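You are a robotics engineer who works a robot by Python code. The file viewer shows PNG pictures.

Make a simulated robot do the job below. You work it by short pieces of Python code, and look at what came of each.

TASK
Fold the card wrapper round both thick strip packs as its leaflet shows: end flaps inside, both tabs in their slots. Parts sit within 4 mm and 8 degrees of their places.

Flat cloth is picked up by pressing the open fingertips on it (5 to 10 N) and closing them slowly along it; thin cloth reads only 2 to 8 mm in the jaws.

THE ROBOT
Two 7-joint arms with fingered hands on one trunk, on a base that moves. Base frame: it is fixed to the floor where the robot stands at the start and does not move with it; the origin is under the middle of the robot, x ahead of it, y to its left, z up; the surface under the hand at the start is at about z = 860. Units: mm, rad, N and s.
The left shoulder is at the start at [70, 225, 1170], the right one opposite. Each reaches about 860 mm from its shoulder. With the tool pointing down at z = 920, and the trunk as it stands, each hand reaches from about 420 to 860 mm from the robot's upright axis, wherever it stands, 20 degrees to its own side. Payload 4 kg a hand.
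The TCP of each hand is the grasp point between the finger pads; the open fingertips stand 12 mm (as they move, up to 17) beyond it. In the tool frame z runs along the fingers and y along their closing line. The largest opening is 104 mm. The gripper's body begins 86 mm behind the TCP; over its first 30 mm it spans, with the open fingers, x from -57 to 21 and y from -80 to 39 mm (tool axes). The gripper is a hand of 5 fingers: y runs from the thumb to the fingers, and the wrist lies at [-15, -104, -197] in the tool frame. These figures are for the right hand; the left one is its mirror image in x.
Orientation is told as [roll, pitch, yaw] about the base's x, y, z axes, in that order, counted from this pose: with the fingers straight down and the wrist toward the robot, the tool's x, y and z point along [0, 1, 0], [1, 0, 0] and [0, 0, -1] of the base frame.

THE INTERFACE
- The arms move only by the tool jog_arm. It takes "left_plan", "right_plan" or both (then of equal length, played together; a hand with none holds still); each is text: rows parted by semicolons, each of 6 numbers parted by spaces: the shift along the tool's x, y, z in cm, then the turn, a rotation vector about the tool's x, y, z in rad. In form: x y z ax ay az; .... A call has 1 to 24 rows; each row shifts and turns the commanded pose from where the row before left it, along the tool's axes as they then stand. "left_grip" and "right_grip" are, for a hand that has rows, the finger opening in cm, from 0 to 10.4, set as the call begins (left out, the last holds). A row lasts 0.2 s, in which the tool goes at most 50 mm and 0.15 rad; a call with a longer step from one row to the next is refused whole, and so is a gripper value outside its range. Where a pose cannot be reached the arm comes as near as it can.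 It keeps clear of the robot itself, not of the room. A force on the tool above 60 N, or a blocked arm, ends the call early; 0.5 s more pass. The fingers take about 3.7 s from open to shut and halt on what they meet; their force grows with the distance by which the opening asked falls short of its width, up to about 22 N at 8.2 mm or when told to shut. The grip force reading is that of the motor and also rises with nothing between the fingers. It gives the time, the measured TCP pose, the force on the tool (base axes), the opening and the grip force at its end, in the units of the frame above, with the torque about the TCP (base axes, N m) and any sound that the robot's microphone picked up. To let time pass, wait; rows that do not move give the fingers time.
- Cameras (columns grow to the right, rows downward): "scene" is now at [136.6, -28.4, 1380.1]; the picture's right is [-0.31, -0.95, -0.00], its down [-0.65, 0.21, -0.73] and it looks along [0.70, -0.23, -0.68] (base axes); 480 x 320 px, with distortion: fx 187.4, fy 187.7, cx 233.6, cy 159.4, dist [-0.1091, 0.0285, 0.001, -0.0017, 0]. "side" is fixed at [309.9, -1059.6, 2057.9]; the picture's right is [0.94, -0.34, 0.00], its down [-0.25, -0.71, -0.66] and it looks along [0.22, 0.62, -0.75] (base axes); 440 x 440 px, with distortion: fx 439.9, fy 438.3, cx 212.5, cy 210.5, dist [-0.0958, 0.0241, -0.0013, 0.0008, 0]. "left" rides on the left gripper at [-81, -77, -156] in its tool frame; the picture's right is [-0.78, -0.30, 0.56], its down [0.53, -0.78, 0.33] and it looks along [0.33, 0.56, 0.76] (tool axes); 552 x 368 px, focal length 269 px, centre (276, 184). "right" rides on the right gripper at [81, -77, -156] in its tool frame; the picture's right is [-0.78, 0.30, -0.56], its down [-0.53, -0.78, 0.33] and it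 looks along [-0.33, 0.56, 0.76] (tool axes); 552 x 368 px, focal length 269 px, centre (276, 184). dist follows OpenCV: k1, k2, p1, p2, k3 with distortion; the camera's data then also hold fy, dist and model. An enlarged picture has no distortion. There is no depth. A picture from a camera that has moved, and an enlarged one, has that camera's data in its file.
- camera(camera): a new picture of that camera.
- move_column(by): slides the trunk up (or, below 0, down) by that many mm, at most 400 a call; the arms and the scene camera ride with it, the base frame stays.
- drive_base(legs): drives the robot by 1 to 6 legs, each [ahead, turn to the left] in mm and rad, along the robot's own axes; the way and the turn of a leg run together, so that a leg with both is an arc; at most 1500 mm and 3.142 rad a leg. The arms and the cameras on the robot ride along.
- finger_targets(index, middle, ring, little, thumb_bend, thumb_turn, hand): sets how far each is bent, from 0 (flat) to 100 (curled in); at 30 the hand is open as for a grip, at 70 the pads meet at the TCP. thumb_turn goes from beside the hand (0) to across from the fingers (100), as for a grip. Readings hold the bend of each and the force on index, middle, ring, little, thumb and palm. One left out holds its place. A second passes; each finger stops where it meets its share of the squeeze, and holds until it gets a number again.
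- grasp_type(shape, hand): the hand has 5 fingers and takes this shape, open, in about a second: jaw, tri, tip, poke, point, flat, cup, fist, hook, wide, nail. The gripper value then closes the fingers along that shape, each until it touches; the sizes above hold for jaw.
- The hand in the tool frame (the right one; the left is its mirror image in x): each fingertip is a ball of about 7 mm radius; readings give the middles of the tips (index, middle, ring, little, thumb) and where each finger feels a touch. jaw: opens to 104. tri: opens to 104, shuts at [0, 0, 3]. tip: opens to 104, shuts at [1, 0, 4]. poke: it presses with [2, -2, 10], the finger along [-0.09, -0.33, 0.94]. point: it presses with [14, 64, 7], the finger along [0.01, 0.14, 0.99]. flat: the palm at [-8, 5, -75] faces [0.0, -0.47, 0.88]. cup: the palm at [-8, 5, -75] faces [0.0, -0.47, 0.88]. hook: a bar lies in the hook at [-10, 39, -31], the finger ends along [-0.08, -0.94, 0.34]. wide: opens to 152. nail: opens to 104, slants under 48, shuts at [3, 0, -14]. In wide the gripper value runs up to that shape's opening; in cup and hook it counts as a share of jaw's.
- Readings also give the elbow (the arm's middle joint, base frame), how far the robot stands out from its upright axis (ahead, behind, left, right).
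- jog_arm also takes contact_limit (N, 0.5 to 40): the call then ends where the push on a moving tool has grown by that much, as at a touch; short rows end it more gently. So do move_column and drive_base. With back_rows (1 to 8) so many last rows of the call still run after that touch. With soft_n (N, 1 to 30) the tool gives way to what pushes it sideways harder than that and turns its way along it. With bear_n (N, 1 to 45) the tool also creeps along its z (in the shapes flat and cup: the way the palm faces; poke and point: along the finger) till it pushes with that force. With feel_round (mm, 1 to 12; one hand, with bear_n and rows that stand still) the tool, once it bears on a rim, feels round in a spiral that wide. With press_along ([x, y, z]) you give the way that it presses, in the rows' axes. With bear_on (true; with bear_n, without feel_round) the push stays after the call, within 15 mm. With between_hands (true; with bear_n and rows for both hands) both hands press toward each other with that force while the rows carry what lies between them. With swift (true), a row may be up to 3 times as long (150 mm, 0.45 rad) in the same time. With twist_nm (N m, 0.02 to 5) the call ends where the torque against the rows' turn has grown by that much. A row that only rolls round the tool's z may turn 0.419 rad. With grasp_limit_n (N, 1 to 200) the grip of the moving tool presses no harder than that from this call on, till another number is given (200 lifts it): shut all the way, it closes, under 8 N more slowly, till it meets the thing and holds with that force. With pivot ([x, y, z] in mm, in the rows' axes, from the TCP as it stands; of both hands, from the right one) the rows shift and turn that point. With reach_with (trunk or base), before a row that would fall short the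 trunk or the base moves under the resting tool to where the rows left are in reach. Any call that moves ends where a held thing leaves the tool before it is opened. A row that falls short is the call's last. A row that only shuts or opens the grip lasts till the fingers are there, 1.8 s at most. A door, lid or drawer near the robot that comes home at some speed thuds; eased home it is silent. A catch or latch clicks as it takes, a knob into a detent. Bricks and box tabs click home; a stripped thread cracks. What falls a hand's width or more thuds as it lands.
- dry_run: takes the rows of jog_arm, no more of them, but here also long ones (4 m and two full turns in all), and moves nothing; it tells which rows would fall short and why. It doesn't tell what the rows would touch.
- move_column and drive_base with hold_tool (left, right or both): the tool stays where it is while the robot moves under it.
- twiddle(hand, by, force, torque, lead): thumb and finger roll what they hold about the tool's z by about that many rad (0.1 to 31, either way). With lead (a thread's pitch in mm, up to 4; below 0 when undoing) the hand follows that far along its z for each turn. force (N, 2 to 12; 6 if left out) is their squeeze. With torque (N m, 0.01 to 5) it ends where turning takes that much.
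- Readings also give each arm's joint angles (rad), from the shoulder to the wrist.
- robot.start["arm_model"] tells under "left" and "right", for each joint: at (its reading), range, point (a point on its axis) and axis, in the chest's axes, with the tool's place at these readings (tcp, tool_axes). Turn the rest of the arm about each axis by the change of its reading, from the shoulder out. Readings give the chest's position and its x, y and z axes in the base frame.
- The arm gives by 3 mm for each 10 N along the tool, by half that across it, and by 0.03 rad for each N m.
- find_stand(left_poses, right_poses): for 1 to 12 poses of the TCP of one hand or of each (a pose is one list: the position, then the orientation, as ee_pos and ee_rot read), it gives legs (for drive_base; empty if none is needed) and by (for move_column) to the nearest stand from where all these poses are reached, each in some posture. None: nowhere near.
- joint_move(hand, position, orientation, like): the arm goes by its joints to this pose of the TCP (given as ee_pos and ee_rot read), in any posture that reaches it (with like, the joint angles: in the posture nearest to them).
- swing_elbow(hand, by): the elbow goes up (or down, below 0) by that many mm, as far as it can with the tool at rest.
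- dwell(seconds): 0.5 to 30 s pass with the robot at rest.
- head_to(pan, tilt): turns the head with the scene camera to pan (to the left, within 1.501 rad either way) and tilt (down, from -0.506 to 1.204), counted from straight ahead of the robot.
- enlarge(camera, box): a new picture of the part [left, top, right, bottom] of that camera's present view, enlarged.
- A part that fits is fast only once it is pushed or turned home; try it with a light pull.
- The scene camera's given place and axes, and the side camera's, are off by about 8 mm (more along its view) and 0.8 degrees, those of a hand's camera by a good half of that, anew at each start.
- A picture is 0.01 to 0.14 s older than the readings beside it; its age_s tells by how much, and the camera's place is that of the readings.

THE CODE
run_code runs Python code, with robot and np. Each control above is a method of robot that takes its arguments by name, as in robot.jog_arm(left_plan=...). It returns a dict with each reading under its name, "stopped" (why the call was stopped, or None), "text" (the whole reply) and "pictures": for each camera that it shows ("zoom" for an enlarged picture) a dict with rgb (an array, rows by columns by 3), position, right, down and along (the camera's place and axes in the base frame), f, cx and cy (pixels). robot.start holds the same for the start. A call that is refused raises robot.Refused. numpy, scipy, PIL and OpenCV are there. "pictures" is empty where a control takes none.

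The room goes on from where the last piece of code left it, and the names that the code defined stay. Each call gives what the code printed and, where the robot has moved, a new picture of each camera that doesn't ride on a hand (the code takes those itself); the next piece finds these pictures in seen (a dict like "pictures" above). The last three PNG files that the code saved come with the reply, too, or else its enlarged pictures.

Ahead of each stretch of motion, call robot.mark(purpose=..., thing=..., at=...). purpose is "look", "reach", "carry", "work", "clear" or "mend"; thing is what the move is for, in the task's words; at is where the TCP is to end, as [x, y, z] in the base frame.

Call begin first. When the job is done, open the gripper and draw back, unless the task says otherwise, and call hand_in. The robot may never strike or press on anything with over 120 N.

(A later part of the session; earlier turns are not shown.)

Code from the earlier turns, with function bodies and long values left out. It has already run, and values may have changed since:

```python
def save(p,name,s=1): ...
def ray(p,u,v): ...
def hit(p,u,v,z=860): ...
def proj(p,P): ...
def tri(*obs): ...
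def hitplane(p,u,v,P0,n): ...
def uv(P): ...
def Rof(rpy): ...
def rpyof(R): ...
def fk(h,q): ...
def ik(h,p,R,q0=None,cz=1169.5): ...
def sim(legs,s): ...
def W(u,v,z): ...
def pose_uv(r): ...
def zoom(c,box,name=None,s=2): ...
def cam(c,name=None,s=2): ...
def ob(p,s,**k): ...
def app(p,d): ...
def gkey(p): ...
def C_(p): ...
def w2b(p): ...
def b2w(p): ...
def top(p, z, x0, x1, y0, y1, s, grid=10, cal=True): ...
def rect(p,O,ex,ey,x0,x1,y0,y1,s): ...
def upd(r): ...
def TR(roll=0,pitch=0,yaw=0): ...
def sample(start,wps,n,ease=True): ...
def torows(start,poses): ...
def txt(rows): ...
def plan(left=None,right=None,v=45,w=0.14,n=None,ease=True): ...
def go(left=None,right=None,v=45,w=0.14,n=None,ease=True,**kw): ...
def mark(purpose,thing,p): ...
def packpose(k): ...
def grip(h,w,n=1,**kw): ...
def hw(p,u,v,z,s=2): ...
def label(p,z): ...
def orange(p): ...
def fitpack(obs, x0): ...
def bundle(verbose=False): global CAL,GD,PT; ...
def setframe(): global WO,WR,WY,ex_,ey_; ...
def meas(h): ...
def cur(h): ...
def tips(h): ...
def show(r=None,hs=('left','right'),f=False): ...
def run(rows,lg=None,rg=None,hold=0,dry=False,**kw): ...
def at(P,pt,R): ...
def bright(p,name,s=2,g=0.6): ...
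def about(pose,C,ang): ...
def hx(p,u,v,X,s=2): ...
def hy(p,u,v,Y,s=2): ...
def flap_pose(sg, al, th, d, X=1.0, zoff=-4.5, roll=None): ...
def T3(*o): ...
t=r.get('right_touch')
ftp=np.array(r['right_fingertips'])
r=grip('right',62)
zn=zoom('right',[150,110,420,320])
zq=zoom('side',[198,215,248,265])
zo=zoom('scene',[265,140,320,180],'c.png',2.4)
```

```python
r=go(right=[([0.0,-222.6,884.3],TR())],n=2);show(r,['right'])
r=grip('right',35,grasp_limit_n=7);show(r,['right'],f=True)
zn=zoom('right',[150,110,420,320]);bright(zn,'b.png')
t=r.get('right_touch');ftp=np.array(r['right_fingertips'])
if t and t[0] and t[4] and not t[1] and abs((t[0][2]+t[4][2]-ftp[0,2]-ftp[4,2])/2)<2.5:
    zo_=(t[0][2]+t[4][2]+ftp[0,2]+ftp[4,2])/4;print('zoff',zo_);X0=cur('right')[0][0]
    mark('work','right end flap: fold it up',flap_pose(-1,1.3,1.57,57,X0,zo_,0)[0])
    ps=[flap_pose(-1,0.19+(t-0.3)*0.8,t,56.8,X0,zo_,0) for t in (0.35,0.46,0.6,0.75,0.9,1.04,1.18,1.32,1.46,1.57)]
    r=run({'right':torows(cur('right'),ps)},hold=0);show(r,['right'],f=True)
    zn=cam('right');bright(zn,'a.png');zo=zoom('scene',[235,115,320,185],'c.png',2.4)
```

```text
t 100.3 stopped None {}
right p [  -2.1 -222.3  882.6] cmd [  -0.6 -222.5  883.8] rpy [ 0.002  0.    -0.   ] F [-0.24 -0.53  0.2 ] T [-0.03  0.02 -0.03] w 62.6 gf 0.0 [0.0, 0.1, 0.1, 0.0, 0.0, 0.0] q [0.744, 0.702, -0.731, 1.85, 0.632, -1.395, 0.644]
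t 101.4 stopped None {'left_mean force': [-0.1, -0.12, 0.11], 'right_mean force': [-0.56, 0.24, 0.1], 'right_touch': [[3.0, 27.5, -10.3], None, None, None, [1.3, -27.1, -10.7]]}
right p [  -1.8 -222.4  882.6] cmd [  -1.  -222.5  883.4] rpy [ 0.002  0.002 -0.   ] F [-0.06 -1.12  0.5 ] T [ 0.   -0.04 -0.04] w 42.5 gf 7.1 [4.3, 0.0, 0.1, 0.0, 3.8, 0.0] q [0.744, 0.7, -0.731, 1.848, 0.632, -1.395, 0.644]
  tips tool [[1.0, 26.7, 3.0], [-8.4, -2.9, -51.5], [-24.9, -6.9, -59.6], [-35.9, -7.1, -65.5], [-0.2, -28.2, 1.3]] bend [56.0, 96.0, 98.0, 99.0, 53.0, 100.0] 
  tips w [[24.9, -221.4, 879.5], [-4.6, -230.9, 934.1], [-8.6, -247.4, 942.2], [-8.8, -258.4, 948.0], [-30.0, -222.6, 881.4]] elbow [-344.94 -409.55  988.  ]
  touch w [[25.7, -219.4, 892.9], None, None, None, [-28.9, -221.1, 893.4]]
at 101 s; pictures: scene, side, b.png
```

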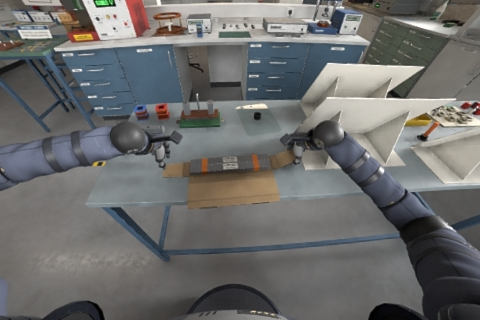

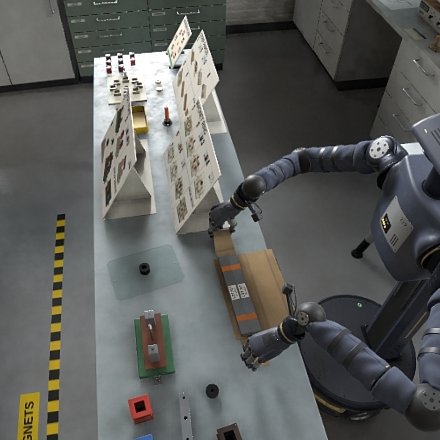

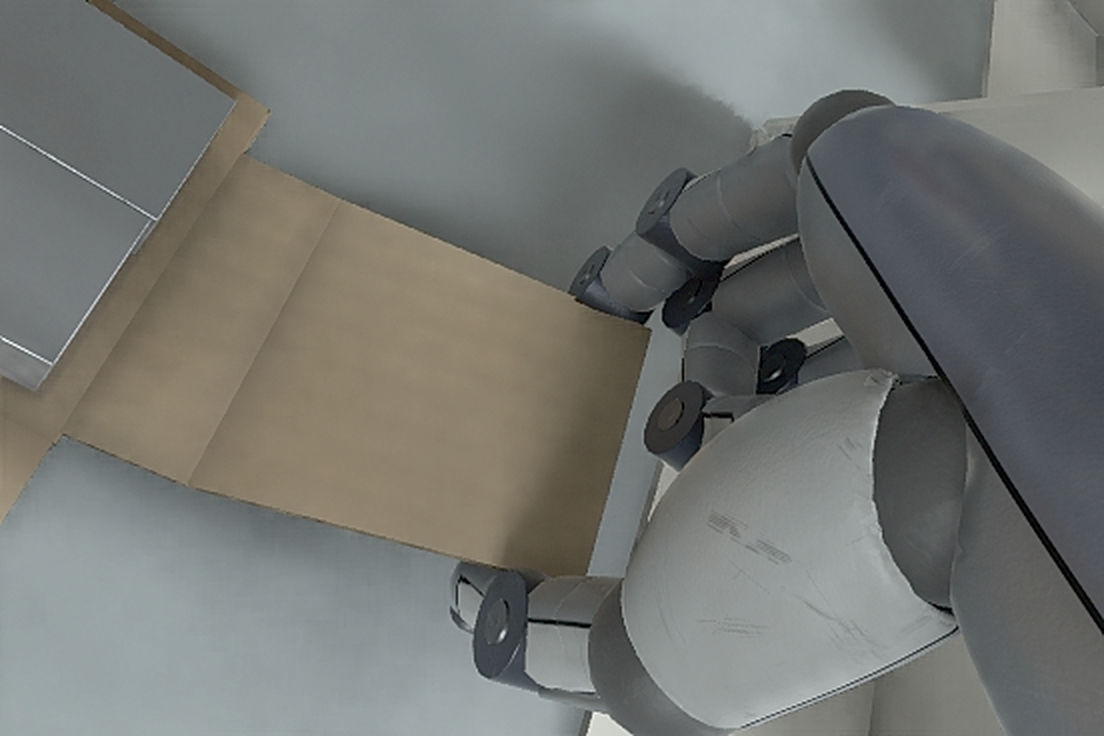

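```python
BT=[0.4,-0.7,3.0]
def ballpose(sg,Yabs,z,roll,X=0): return at([X,sg*Yabs,z],BT,TR(-sg*roll))
def sweep(sg,a0=22):
    ps=[]
    for t in (22,32,45,59,73,87,98):
        if t>=a0: ps.append(ballpose(sg,146+79*np.cos(np.radians(t)),861+79*np.sin(np.radians(t)),0))
    for t,d,ro in ((122,55,0.03),(134,55,0.12),(146,55,0.24),(157,56,0.36),(167,57,0.45),(174,59,0.5),(178,61,0.52)):
        t=np.radians(t);ps.append(ballpose(sg,139.8+d*np.cos(t)+7.75*np.sin(t),882.6+d*np.sin(t)-7.75*np.cos(t),ro))
    return ps
ps=sweep(-1);print([p[0].round() for p in ps])
rows=torows(cur('right'),ps);run({'right':rows},dry=True)
mark('work','right end flap: fold it up and over the packs',ps[-1][0])
r=run({'right':rows[:7]},rg=38,grasp_limit_n=2);show(r,['right'],f=True)
zn=cam('right');bright(zn,'a.png');zo=zoom('scene',[235,115,320,185],'c.png',2.4)
```

```text
[array([   1., -220.,  894.]), array([   1., -213.,  906.]), array([   1., -202.,  920.]), array([   1., -187.,  932.]), array([   1., -169.,  940.]), array([   1., -151.,  943.]), array([   1., -135.,  942.]), array([   1., -118.,  936.]), array([   1., -108.,  930.]), array([   1., -100.,  923.]), array([  1., -93., 914.]), array([  1., -88., 906.]), array([  1., -84., 899.]), array([  1., -81., 895.])]
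every row is in reach
right fingertips at the last pose, as now bent (base frame): [[618.0, -362.0, 893.0], [653.0, -330.0, 936.0], [658.0, -312.0, 935.0], [659.0, -300.0, 935.0], [672.0, -367.0, 894.0]]
t 103.3 stopped None {}
right p [  -0.5 -135.2  941.5] cmd [   0.4 -135.3  942. ] rpy [-0.     0.002 -0.   ] F [ 0.43 -0.25  0.8 ] T [ 0.01  0.01 -0.01] w 35.9 gf 1.1 [0.2, 0.1, 0.0, 0.0, 0.3, 0.1] q [0.901, 0.494, -0.798, 1.883, 0.576, -1.642, 0.766]
  tips tool [[1.1, 25.4, 3.8], [-8.2, -3.8, -48.9], [-24.1, -6.5, -56.5], [-35.4, -8.1, -62.7], [-0.2, -26.7, 3.1]] bend [56.0, 94.0, 96.0, 97.0, 56.0, 100.0] 
  tips w [[24.9, -134.1, 937.6], [-4.2, -143.4, 990.4], [-6.9, -159.3, 998.0], [-8.4, -170.6, 1004.2], [-27.2, -135.3, 938.5]] elbow [-283.2  -356.92  993.8 ]
at 103 s; pictures: scene, side, a.png, c.png
```

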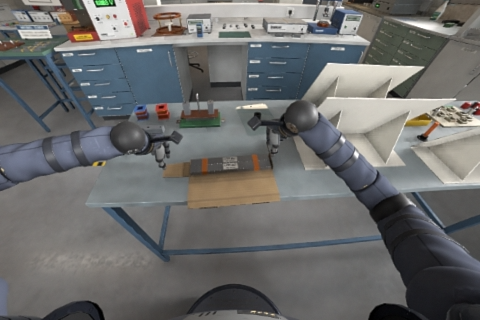

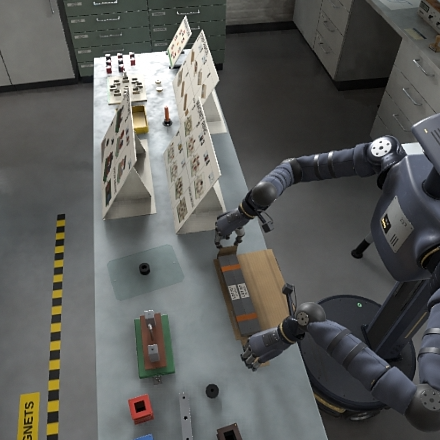

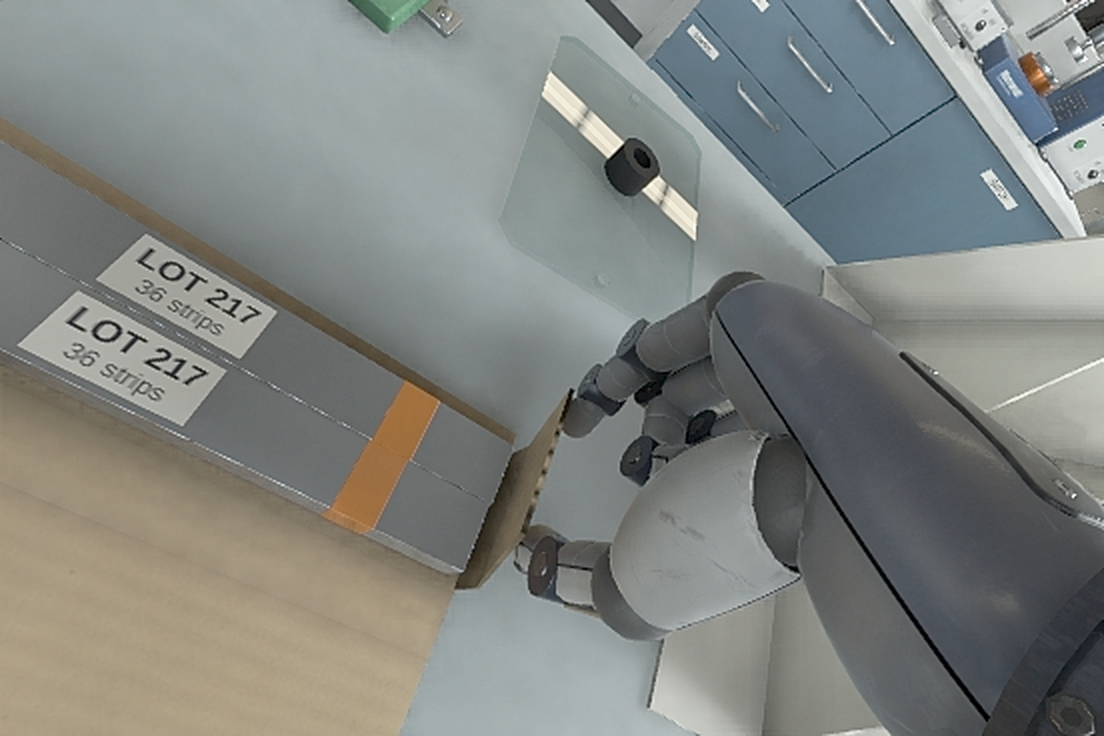

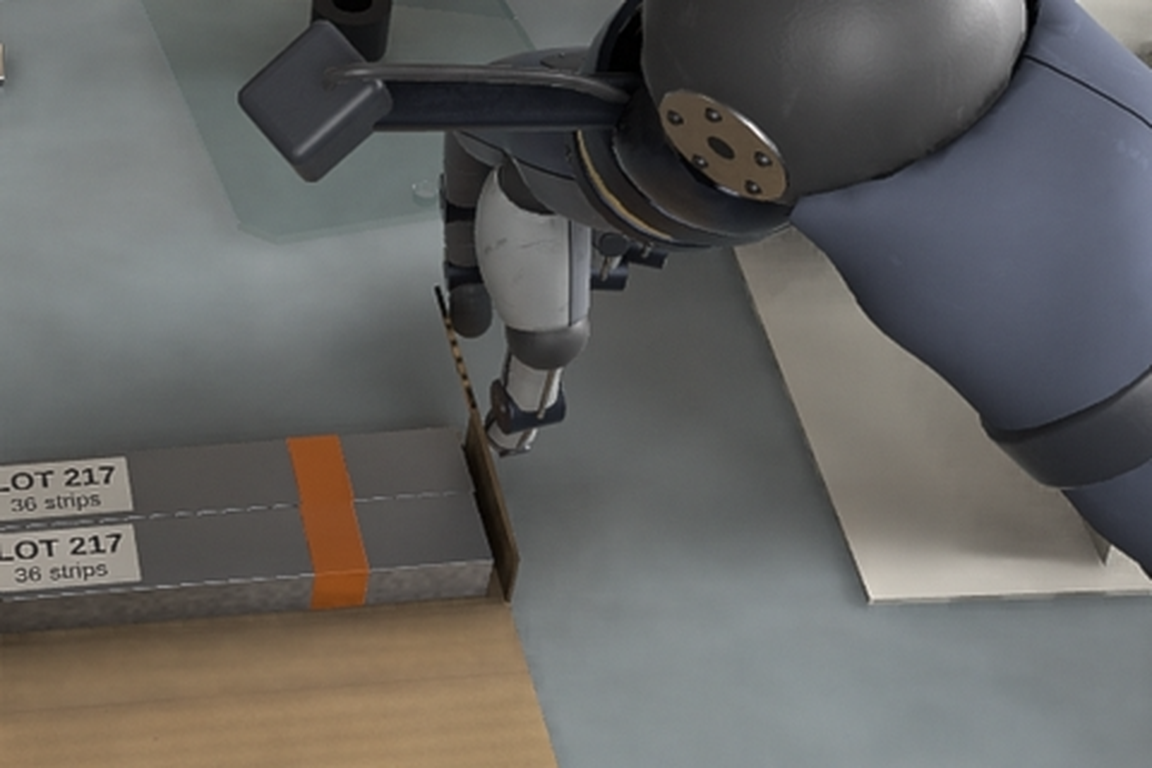

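```python
print(hx(zo,511,600,-33,2.4),hx(zo,518,558,-33,2.4),hx(zo,474,408,-27,2.4),hx(zn,456,587,-33),hx(zn,477,587,-33),T3((zn,2,571,391),(zo,2.4,438,288)))
r=run({'right':torows(cur('right'),ps[7:])},rg=18,grasp_limit_n=200,hold=2);show(r,['right'],f=True)
zn=zoom('right',[150,110,420,330]);bright(zn,'a.png');zq=zoom('side',[205,235,265,295]);bright(zq,'b.png',2,0.7);zo=zoom('scene',[230,140,290,185],'c.png',2.4)
```

```text
[ -33.   -146.05  862.23] [ -33.   -144.83  884.04] [ -27.   -122.23  949.49] [ -33.   -139.95  874.2 ] [ -33.   -140.83  891.91] (array([  30.2, -124.4,  945.4]), [0.2, 0.2])
t 105.0 stopped stopped in row 7 (right hand): the held thing left the tool; the commanded pose is now the measured one {'right_touch': [None, None, None, None, [-6.2, -20.9, 12.4]], 'stopped in row 7 (right hand)': 'the held thing left the tool; the commanded pose is now the measured one'}
right p [  0.1 -79.8 897.1] cmd [  0.1 -79.8 897.1] rpy [ 0.518 -0.001  0.001] F [ 0.11 -0.09  1.  ] T [0.01 0.02 0.  ] w 17.6 gf 0.1 [0.1, 0.0, 0.1, 0.0, 0.6, 0.0] q [0.628, 0.49, -0.625, 1.831, 0.756, -1.211, 0.82]
  tips tool [[0.5, 16.6, 3.7], [-9.7, -4.7, -51.1], [-24.9, -6.9, -57.8], [-36.8, -7.8, -64.1], [1.0, -18.8, 3.2]] bend [63.0, 95.0, 97.0, 98.0, 62.0, 100.0] 
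  tips w [[16.7, -77.5, 894.1], [-4.6, -113.5, 936.7], [-6.8, -130.0, 935.0], [-7.7, -143.5, 934.6], [-18.7, -77.3, 894.8]] elbow [-342.63 -355.47  940.  ]
  touch w [None, None, None, None, [-20.8, -79.0, 883.2]]
at 105 s; pictures: scene, side, a.png, b.png, c.png
```

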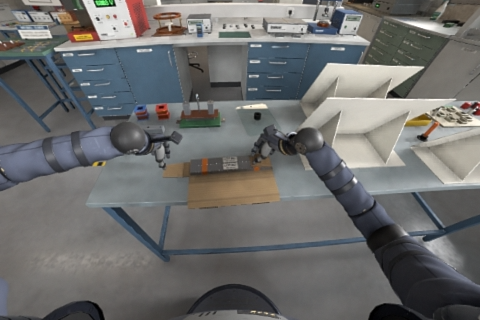

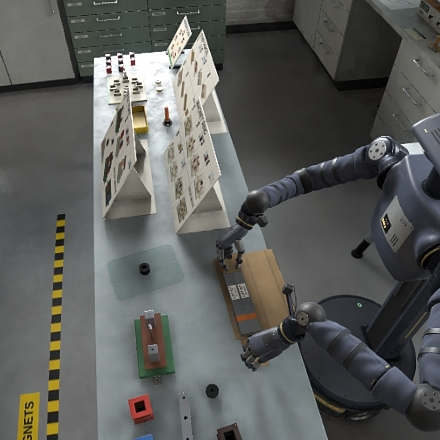

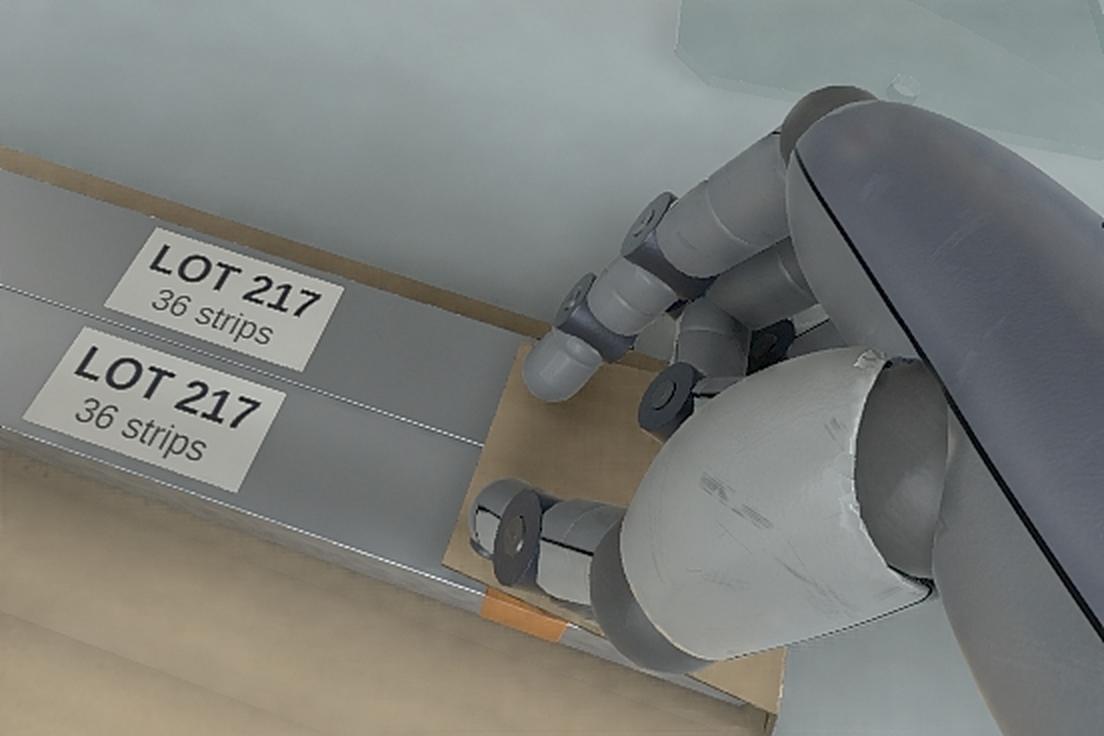

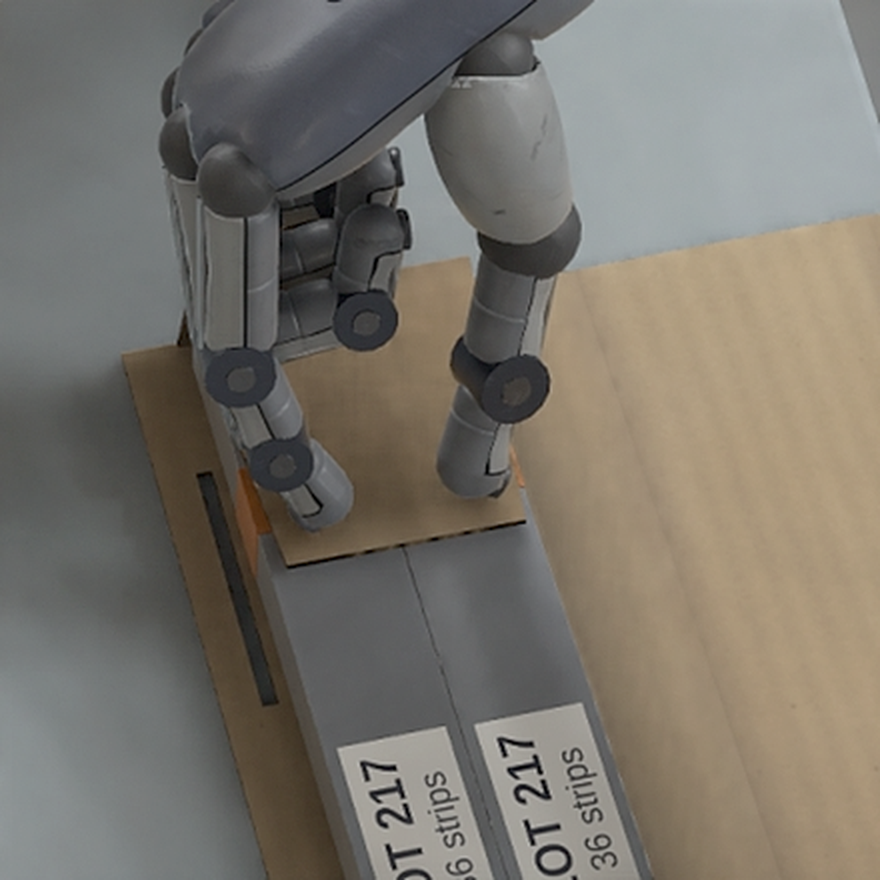

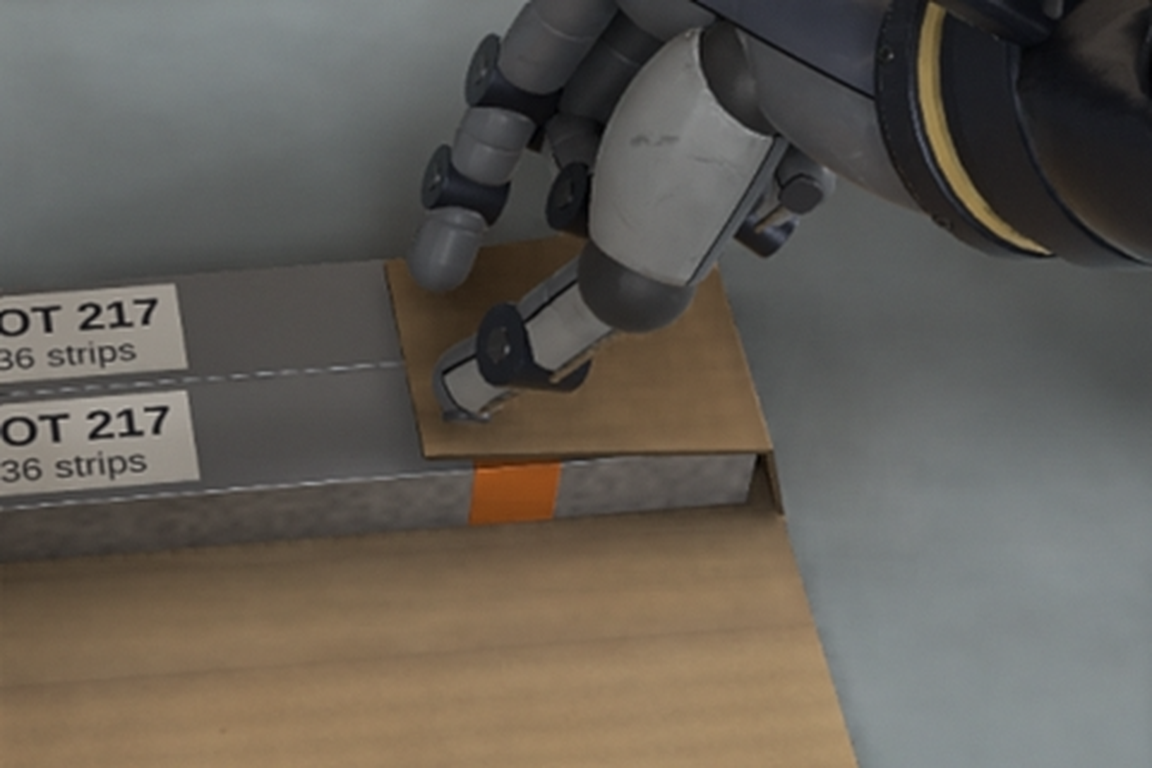

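```python
print('tip',T3((zn,2,443,563),(zq,2,525,519),(zo,2.4,423,456)),T3((zn,2,519,346),(zq,2,288,565),(zo,2.4,386,262)))
print('hinge',T3((zn,2,779,714),(zq,2,469,258),(zo,2.4,772,450)),hx(zo,781,513,-33,2.4))
tp=(T3((zn,2,443,563),(zq,2,525,519),(zo,2.4,423,456))[0]+T3((zn,2,519,346),(zq,2,288,565),(zo,2.4,386,262))[0])/2
bt=tips('right')[[0,4]].mean(0);dY=(tp[1]+5.8)-bt[1];print(dY)
p0,R0_=cur('right')
mark('work','right end flap: set its crease square',p0+[0,dY-14,-2.5])
r=go(right=[(p0+[0,dY*0.6,-1],R0_),(p0+[0,dY,-2.3],R0_)],v=5,hold=0);show(r,['right'],f=True)
zn=zoom('right',[150,110,420,330]);bright(zn,'a.png');zq=zoom('side',[205,235,265,295]);bright(zq,'b.png',2,0.7);zo=zoom('scene',[230,140,290,185],'c.png',2.4)
```

```text
tip (array([-26.6, -69.7, 882.1]), [0.8, 0.5, 0.7]) (array([ 26.3, -69.8, 882.5]), [0.1, 0.1, 0.0])
hinge (array([ -32.6, -139.9,  882.8]), [1.1, 0.7, 0.4]) [ -33.   -144.98  861.4 ]
13.46354513179513
t 106.1 stopped None {'right_touch': [None, None, None, None, [-6.6, -17.2, 7.6]]}
right p [  2.3 -67.4 892.8] cmd [  0.7 -66.6 894.2] rpy [0.515 0.001 0.002] F [ 0.57  0.27 -0.6 ] T [-0.02 -0.    0.  ] w 19.4 gf 0.1 [0.0, 0.0, 0.0, 0.1, 0.4, 0.0] q [0.632, 0.461, -0.644, 1.829, 0.723, -1.216, 0.84]
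  tips tool [[0.5, 16.6, 3.7], [-8.3, -4.3, -47.6], [-25.6, -6.9, -55.4], [-36.0, -9.4, -62.3], [0.6, -17.5, 3.4]] bend [63.0, 93.0, 95.0, 96.0, 63.0, 100.0] 
  tips w [[18.9, -65.1, 889.8], [-1.9, -98.1, 930.1], [-4.5, -117.0, 928.4], [-7.0, -129.4, 929.3], [-15.2, -65.2, 890.2]] elbow [-334.74 -344.22  938.8 ]
  touch w [None, None, None, None, [-14.9, -69.4, 883.0]]
at 106 s; pictures: scene, side, a.png, b.png, c.png
```

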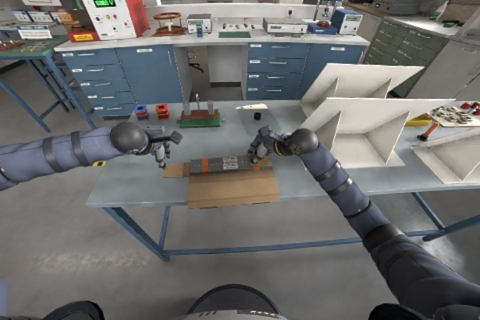

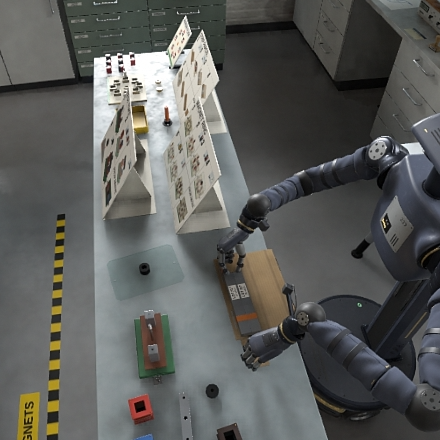

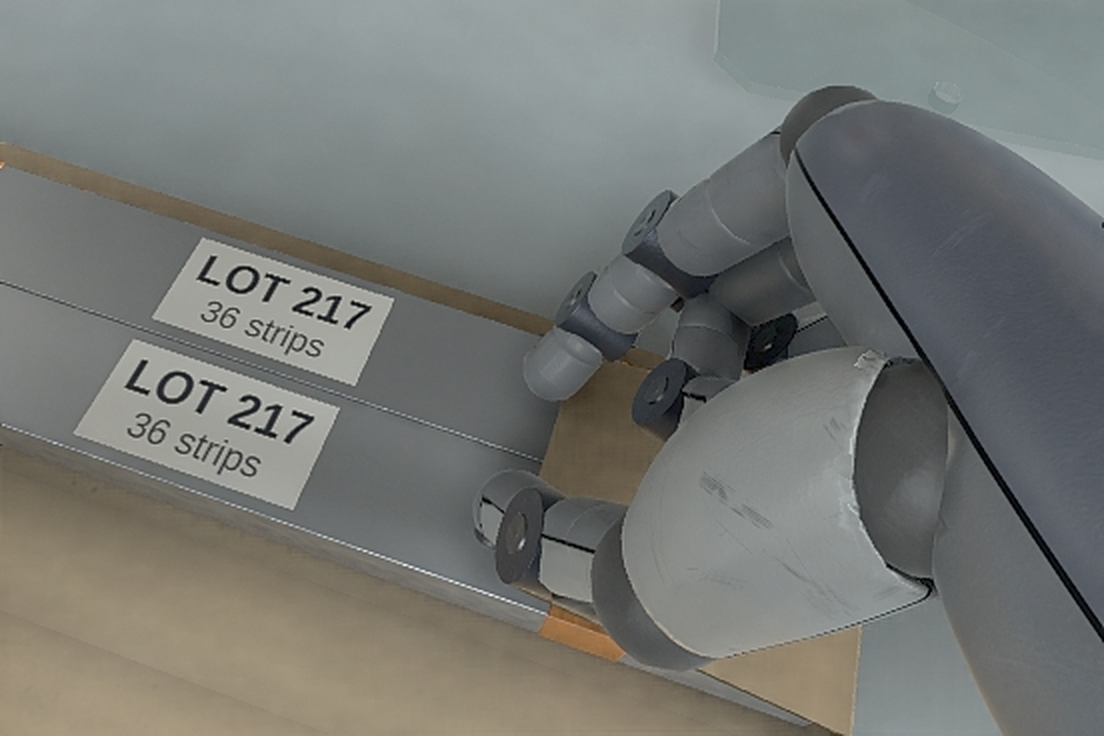

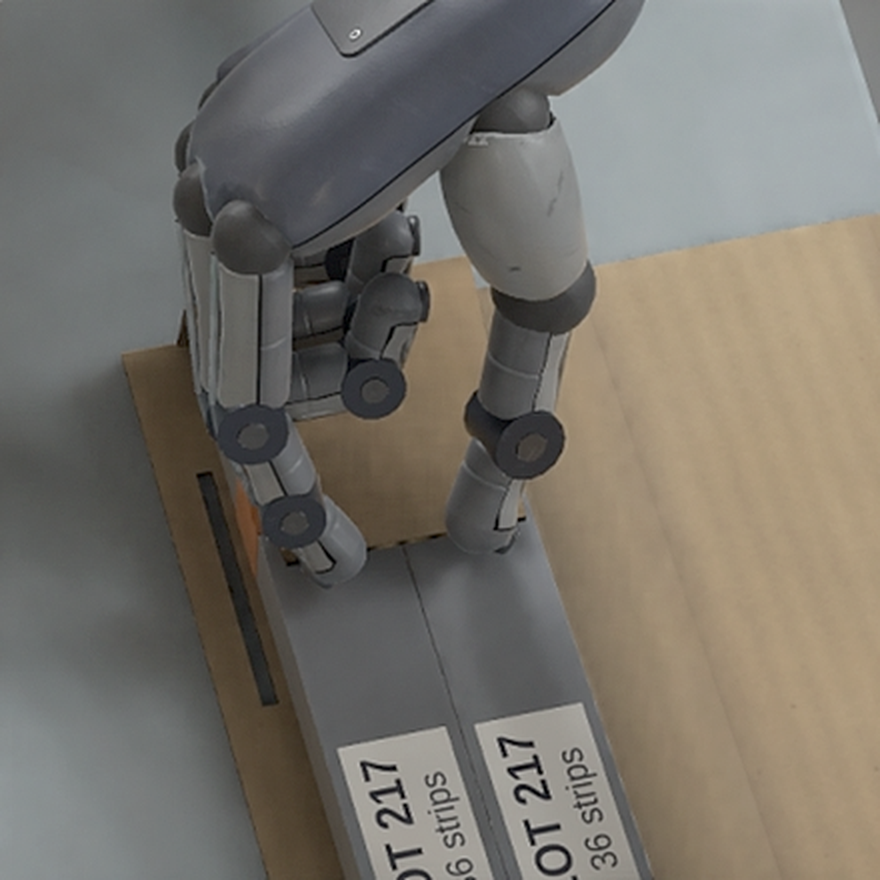

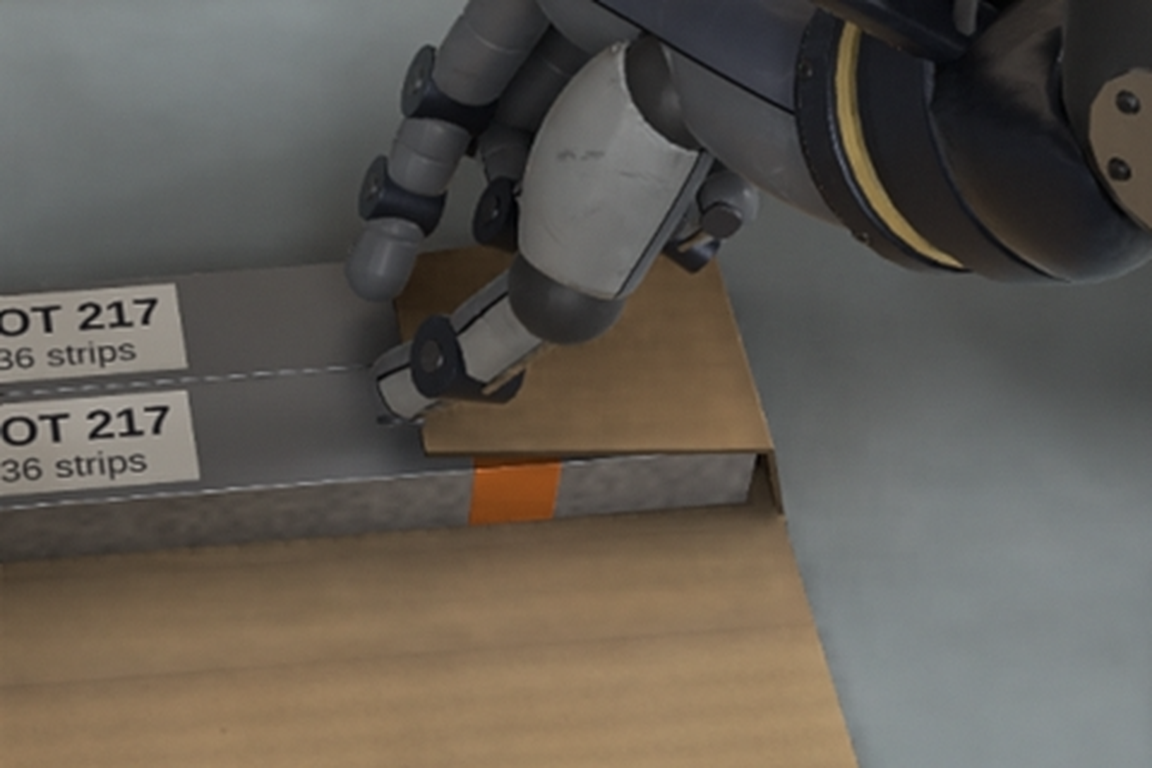

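```python
p0,R0_=cur('right')
r=go(right=[(p0+[-0.7,2.8,0],R0_)],n=2);show(r,['right'],f=True)
zo=zoom('scene',[230,140,290,185],'c.png',2.4)
```

```text
t 107.0 stopped None {'right_touch': [None, None, None, None, [-6.6, -19.1, -2.3]]}
right p [  1.4 -64.3 895.3] cmd [  0.5 -64.  894.5] rpy [ 0.517 -0.003  0.001] F [ 0.52 -0.14  0.2 ] T [0.02 0.   0.01] w 19.1 gf 0.0 [0.1, 0.0, 0.0, 0.0, 0.4, 0.0] q [0.634, 0.454, -0.648, 1.831, 0.716, -1.222, 0.846]
  tips tool [[0.5, 16.6, 3.7], [-8.3, -4.3, -47.6], [-25.6, -6.9, -55.4], [-36.0, -9.4, -62.3], [0.6, -17.5, 3.4]] bend [63.0, 93.0, 95.0, 96.0, 63.0, 100.0] 
  tips w [[18.0, -62.0, 892.4], [-3.0, -95.0, 932.6], [-5.6, -113.9, 930.8], [-8.1, -126.4, 931.6], [-16.1, -62.1, 892.6]] elbow [-335.72 -342.02  935.  ]
  touch w [None, None, None, None, [-17.7, -71.2, 894.0]]
at 107 s; pictures: scene, side, c.png
```

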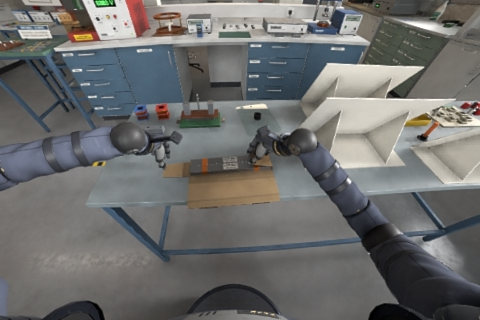

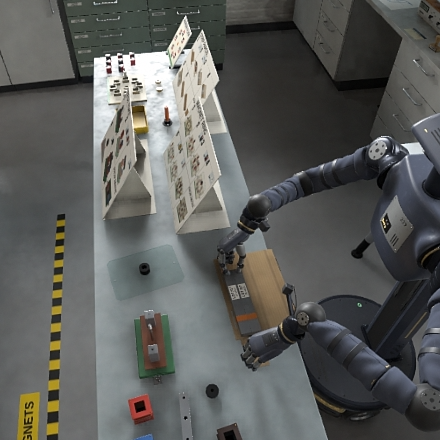

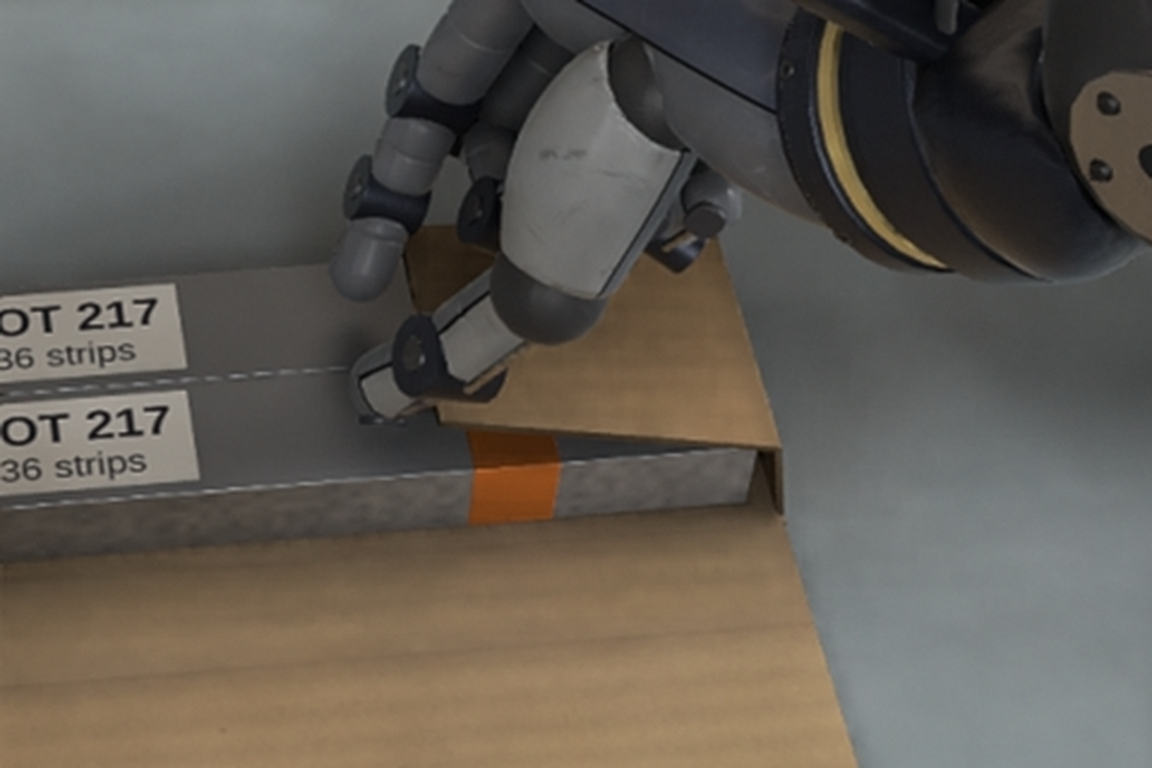

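```python
p0,R0_=cur('right')
r=go(right=[(p0+[0,-14,-1.5],R0_)],v=4,hold=2);show(r,['right'],f=True)
zo=zoom('scene',[230,140,290,185],'c.png',2.4)
```

```text
t 108.8 stopped None {'left_mean force': [-0.09, -0.1, -0.03], 'right_mean force': [-0.25, -0.92, 0.63], 'right_touch': [None, None, None, None, [-7.8, -18.8, -0.6]]}
right p [ -0.8 -77.8 893.3] cmd [  0.1 -77.9 893.1] rpy [0.513 0.    0.003] F [-0.3   0.77  0.6 ] T [ 0.    0.05 -0.03] w 16.7 gf 0.1 [0.0, 0.0, 0.0, 0.0, 1.2, 0.0] q [0.621, 0.483, -0.628, 1.834, 0.744, -1.21, 0.824]
  tips tool [[0.5, 16.6, 3.7], [-8.3, -4.3, -47.6], [-25.6, -6.9, -55.4], [-36.0, -9.4, -62.3], [0.1, -17.3, 3.5]] bend [63.0, 93.0, 95.0, 96.0, 64.0, 100.0] 
  tips w [[15.8, -75.5, 890.3], [-5.0, -108.4, 930.7], [-7.5, -127.3, 929.0], [-10.0, -139.7, 929.9], [-18.1, -76.0, 890.3]] elbow [-342.85 -351.16  934.7 ]
  touch w [None, None, None, None, [-19.5, -84.9, 890.0]]
at 109 s; pictures: scene, side, c.png
```

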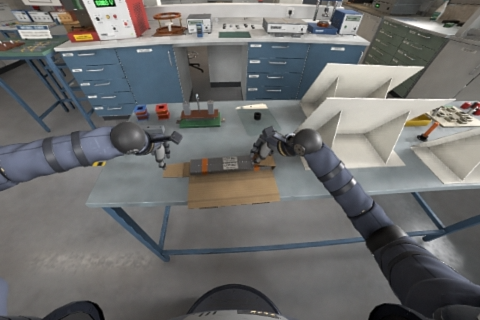

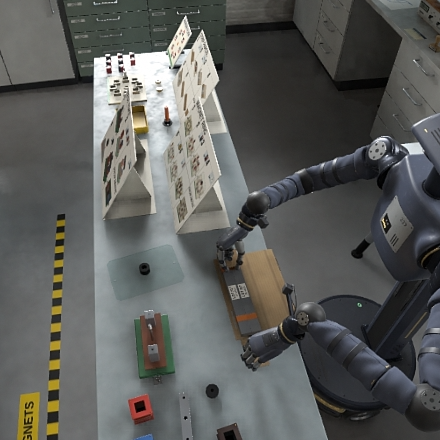

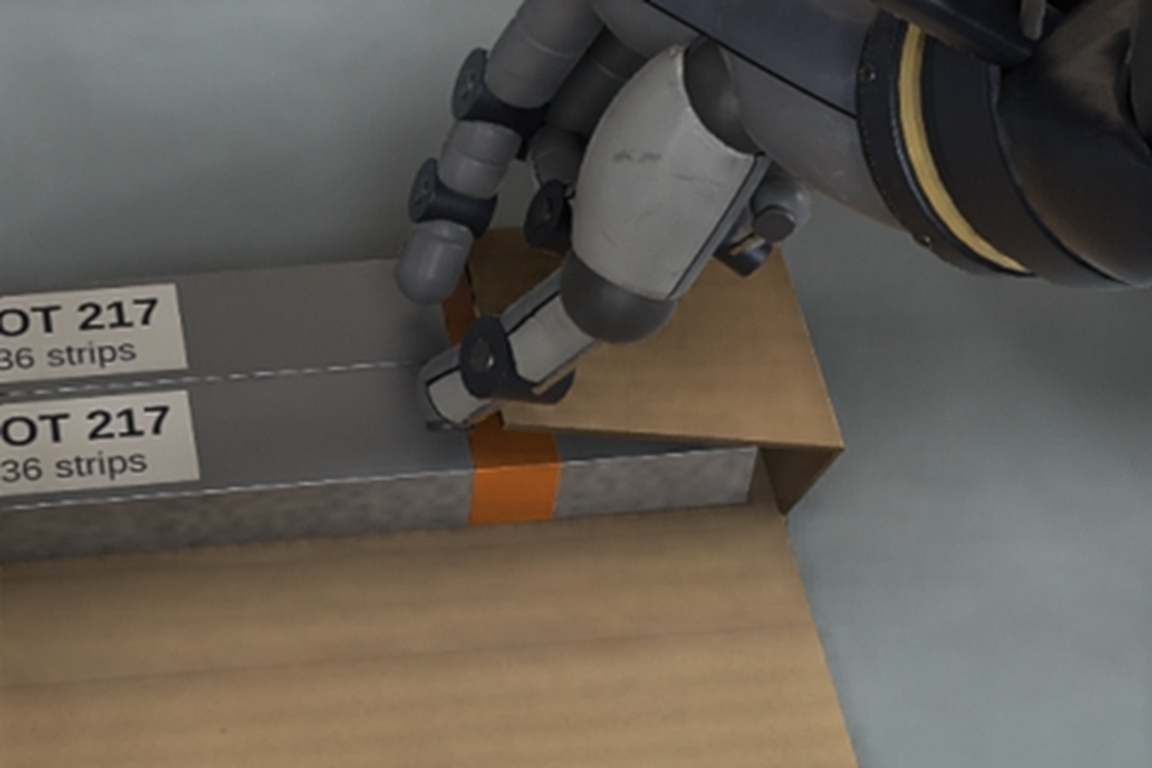

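```python
def ang(sg,h0,h1,tp):
    a=np.degrees(np.arctan2(h1[2]-h0[2],sg*(h1[1]-h0[1])));t=np.degrees(np.arctan2(tp[2]-h1[2],sg*(tp[1]-h1[1])))%360;print(h0.round(1),h1.round(1),tp.round(1),'wall %.1f outer %.1f total %.1f'%(a,t-a,t))
ang(-1,hx(zo,783,513,-33,2.4),hx(zo,843,446,-33,2.4),hx(zo,503,425,-27,2.4))
p0,R0_=cur('right')
mark('clear','right end flap',p0+[0,14,6])
r=go(right=[(p0+[0,14,6],R0_)],v=5);show(r,['right'],f=True)
zo=zoom('scene',[230,130,300,185],'c.png',2.4);zq=zoom('side',[205,235,265,295]);bright(zq,'b.png',2,0.7)
```

```text
[ -33.  -145.4  861.2] [ -33.  -154.6  882. ] [-27.  -84.9 889.7] wall 66.4 outer 107.4 total 173.7
t 109.8 stopped None {}
right p [  0.1 -64.2 899.5] cmd [  0.1 -64.  899.2] rpy [0.513 0.    0.003] F [-0.06 -0.31  0.  ] T [-0.01 -0.02 -0.02] w 19.8 gf 0.0 [0.0, 0.1, 0.1, 0.0, 0.0, 0.1] q [0.637, 0.456, -0.642, 1.841, 0.719, -1.232, 0.852]
  tips tool [[0.5, 16.6, 3.7], [-8.3, -4.3, -47.6], [-25.6, -6.9, -55.4], [-36.0, -9.4, -62.3], [0.2, -16.2, 3.3]] bend [63.0, 93.0, 95.0, 96.0, 63.0, 100.0] 
  tips w [[16.7, -61.9, 896.5], [-4.1, -94.8, 936.9], [-6.7, -113.7, 935.2], [-9.2, -126.1, 936.1], [-16.1, -62.4, 896.7]] elbow [-335.52 -345.22  938.3 ]
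at 110 s; pictures: scene, side, c.png, b.png
```

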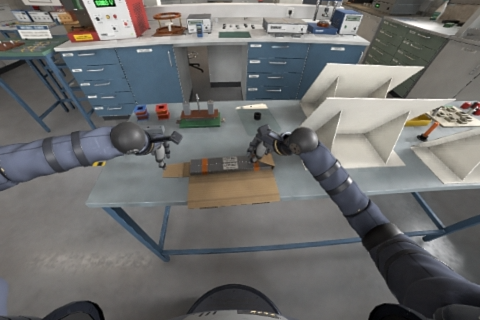

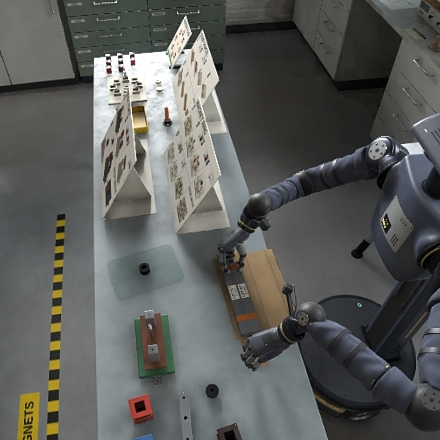

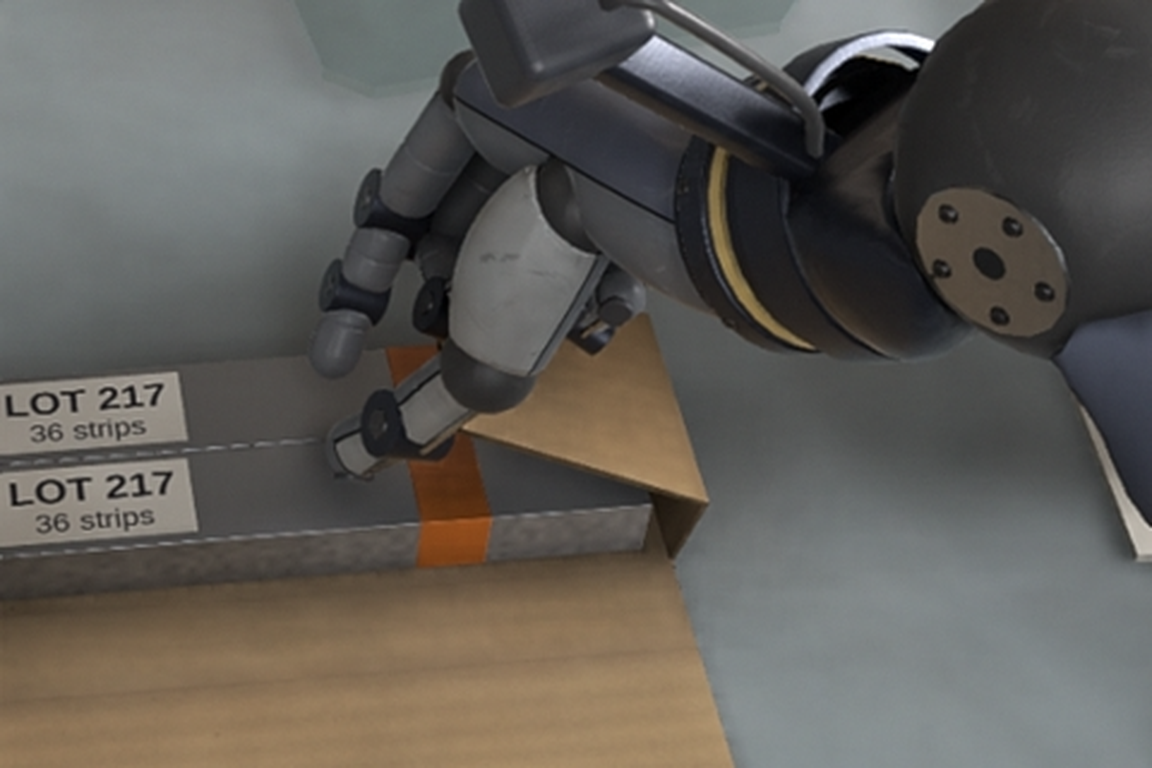

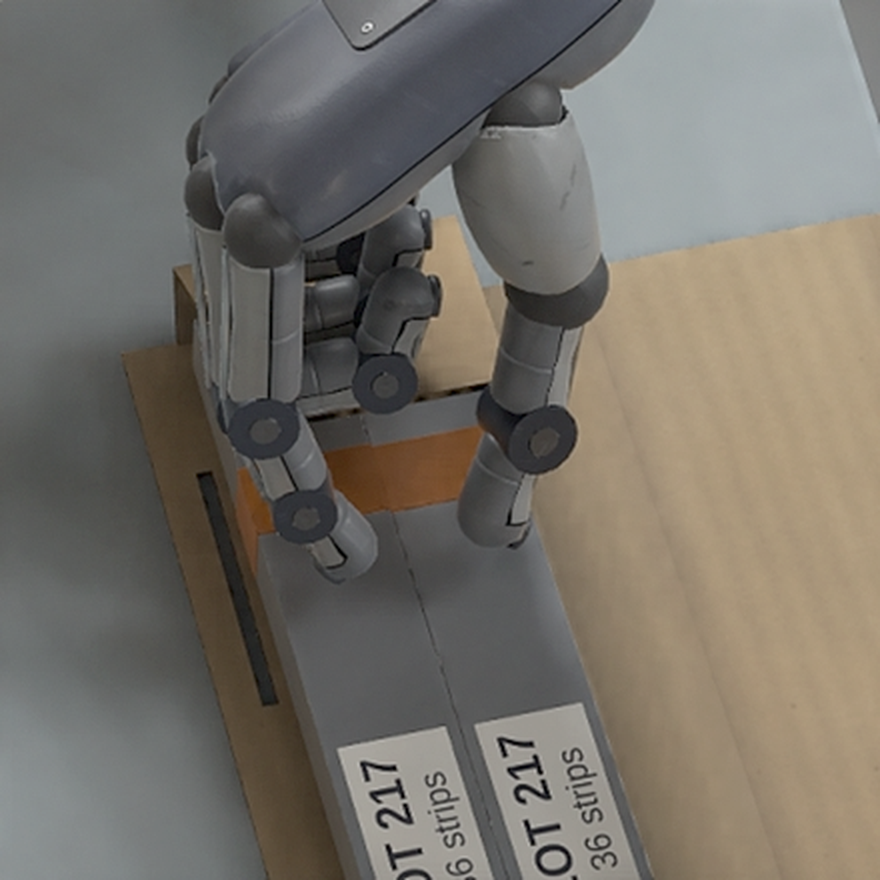

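```python
ang(-1,hx(zo,671,559,-33,2.4),hx(zo,708,501,-33,2.4),hx(zo,466,429,-27.2,2.4))
zn=zoom('right',[250,150,470,368]);bright(zn,'a.png')
```

```text
[ -33.  -145.1  861.2] [ -33.  -150.9  883.8] [-27.2 -88.1 911.5] wall 75.6 outer 80.6 total 156.2
at 110 s; pictures: a.png
```

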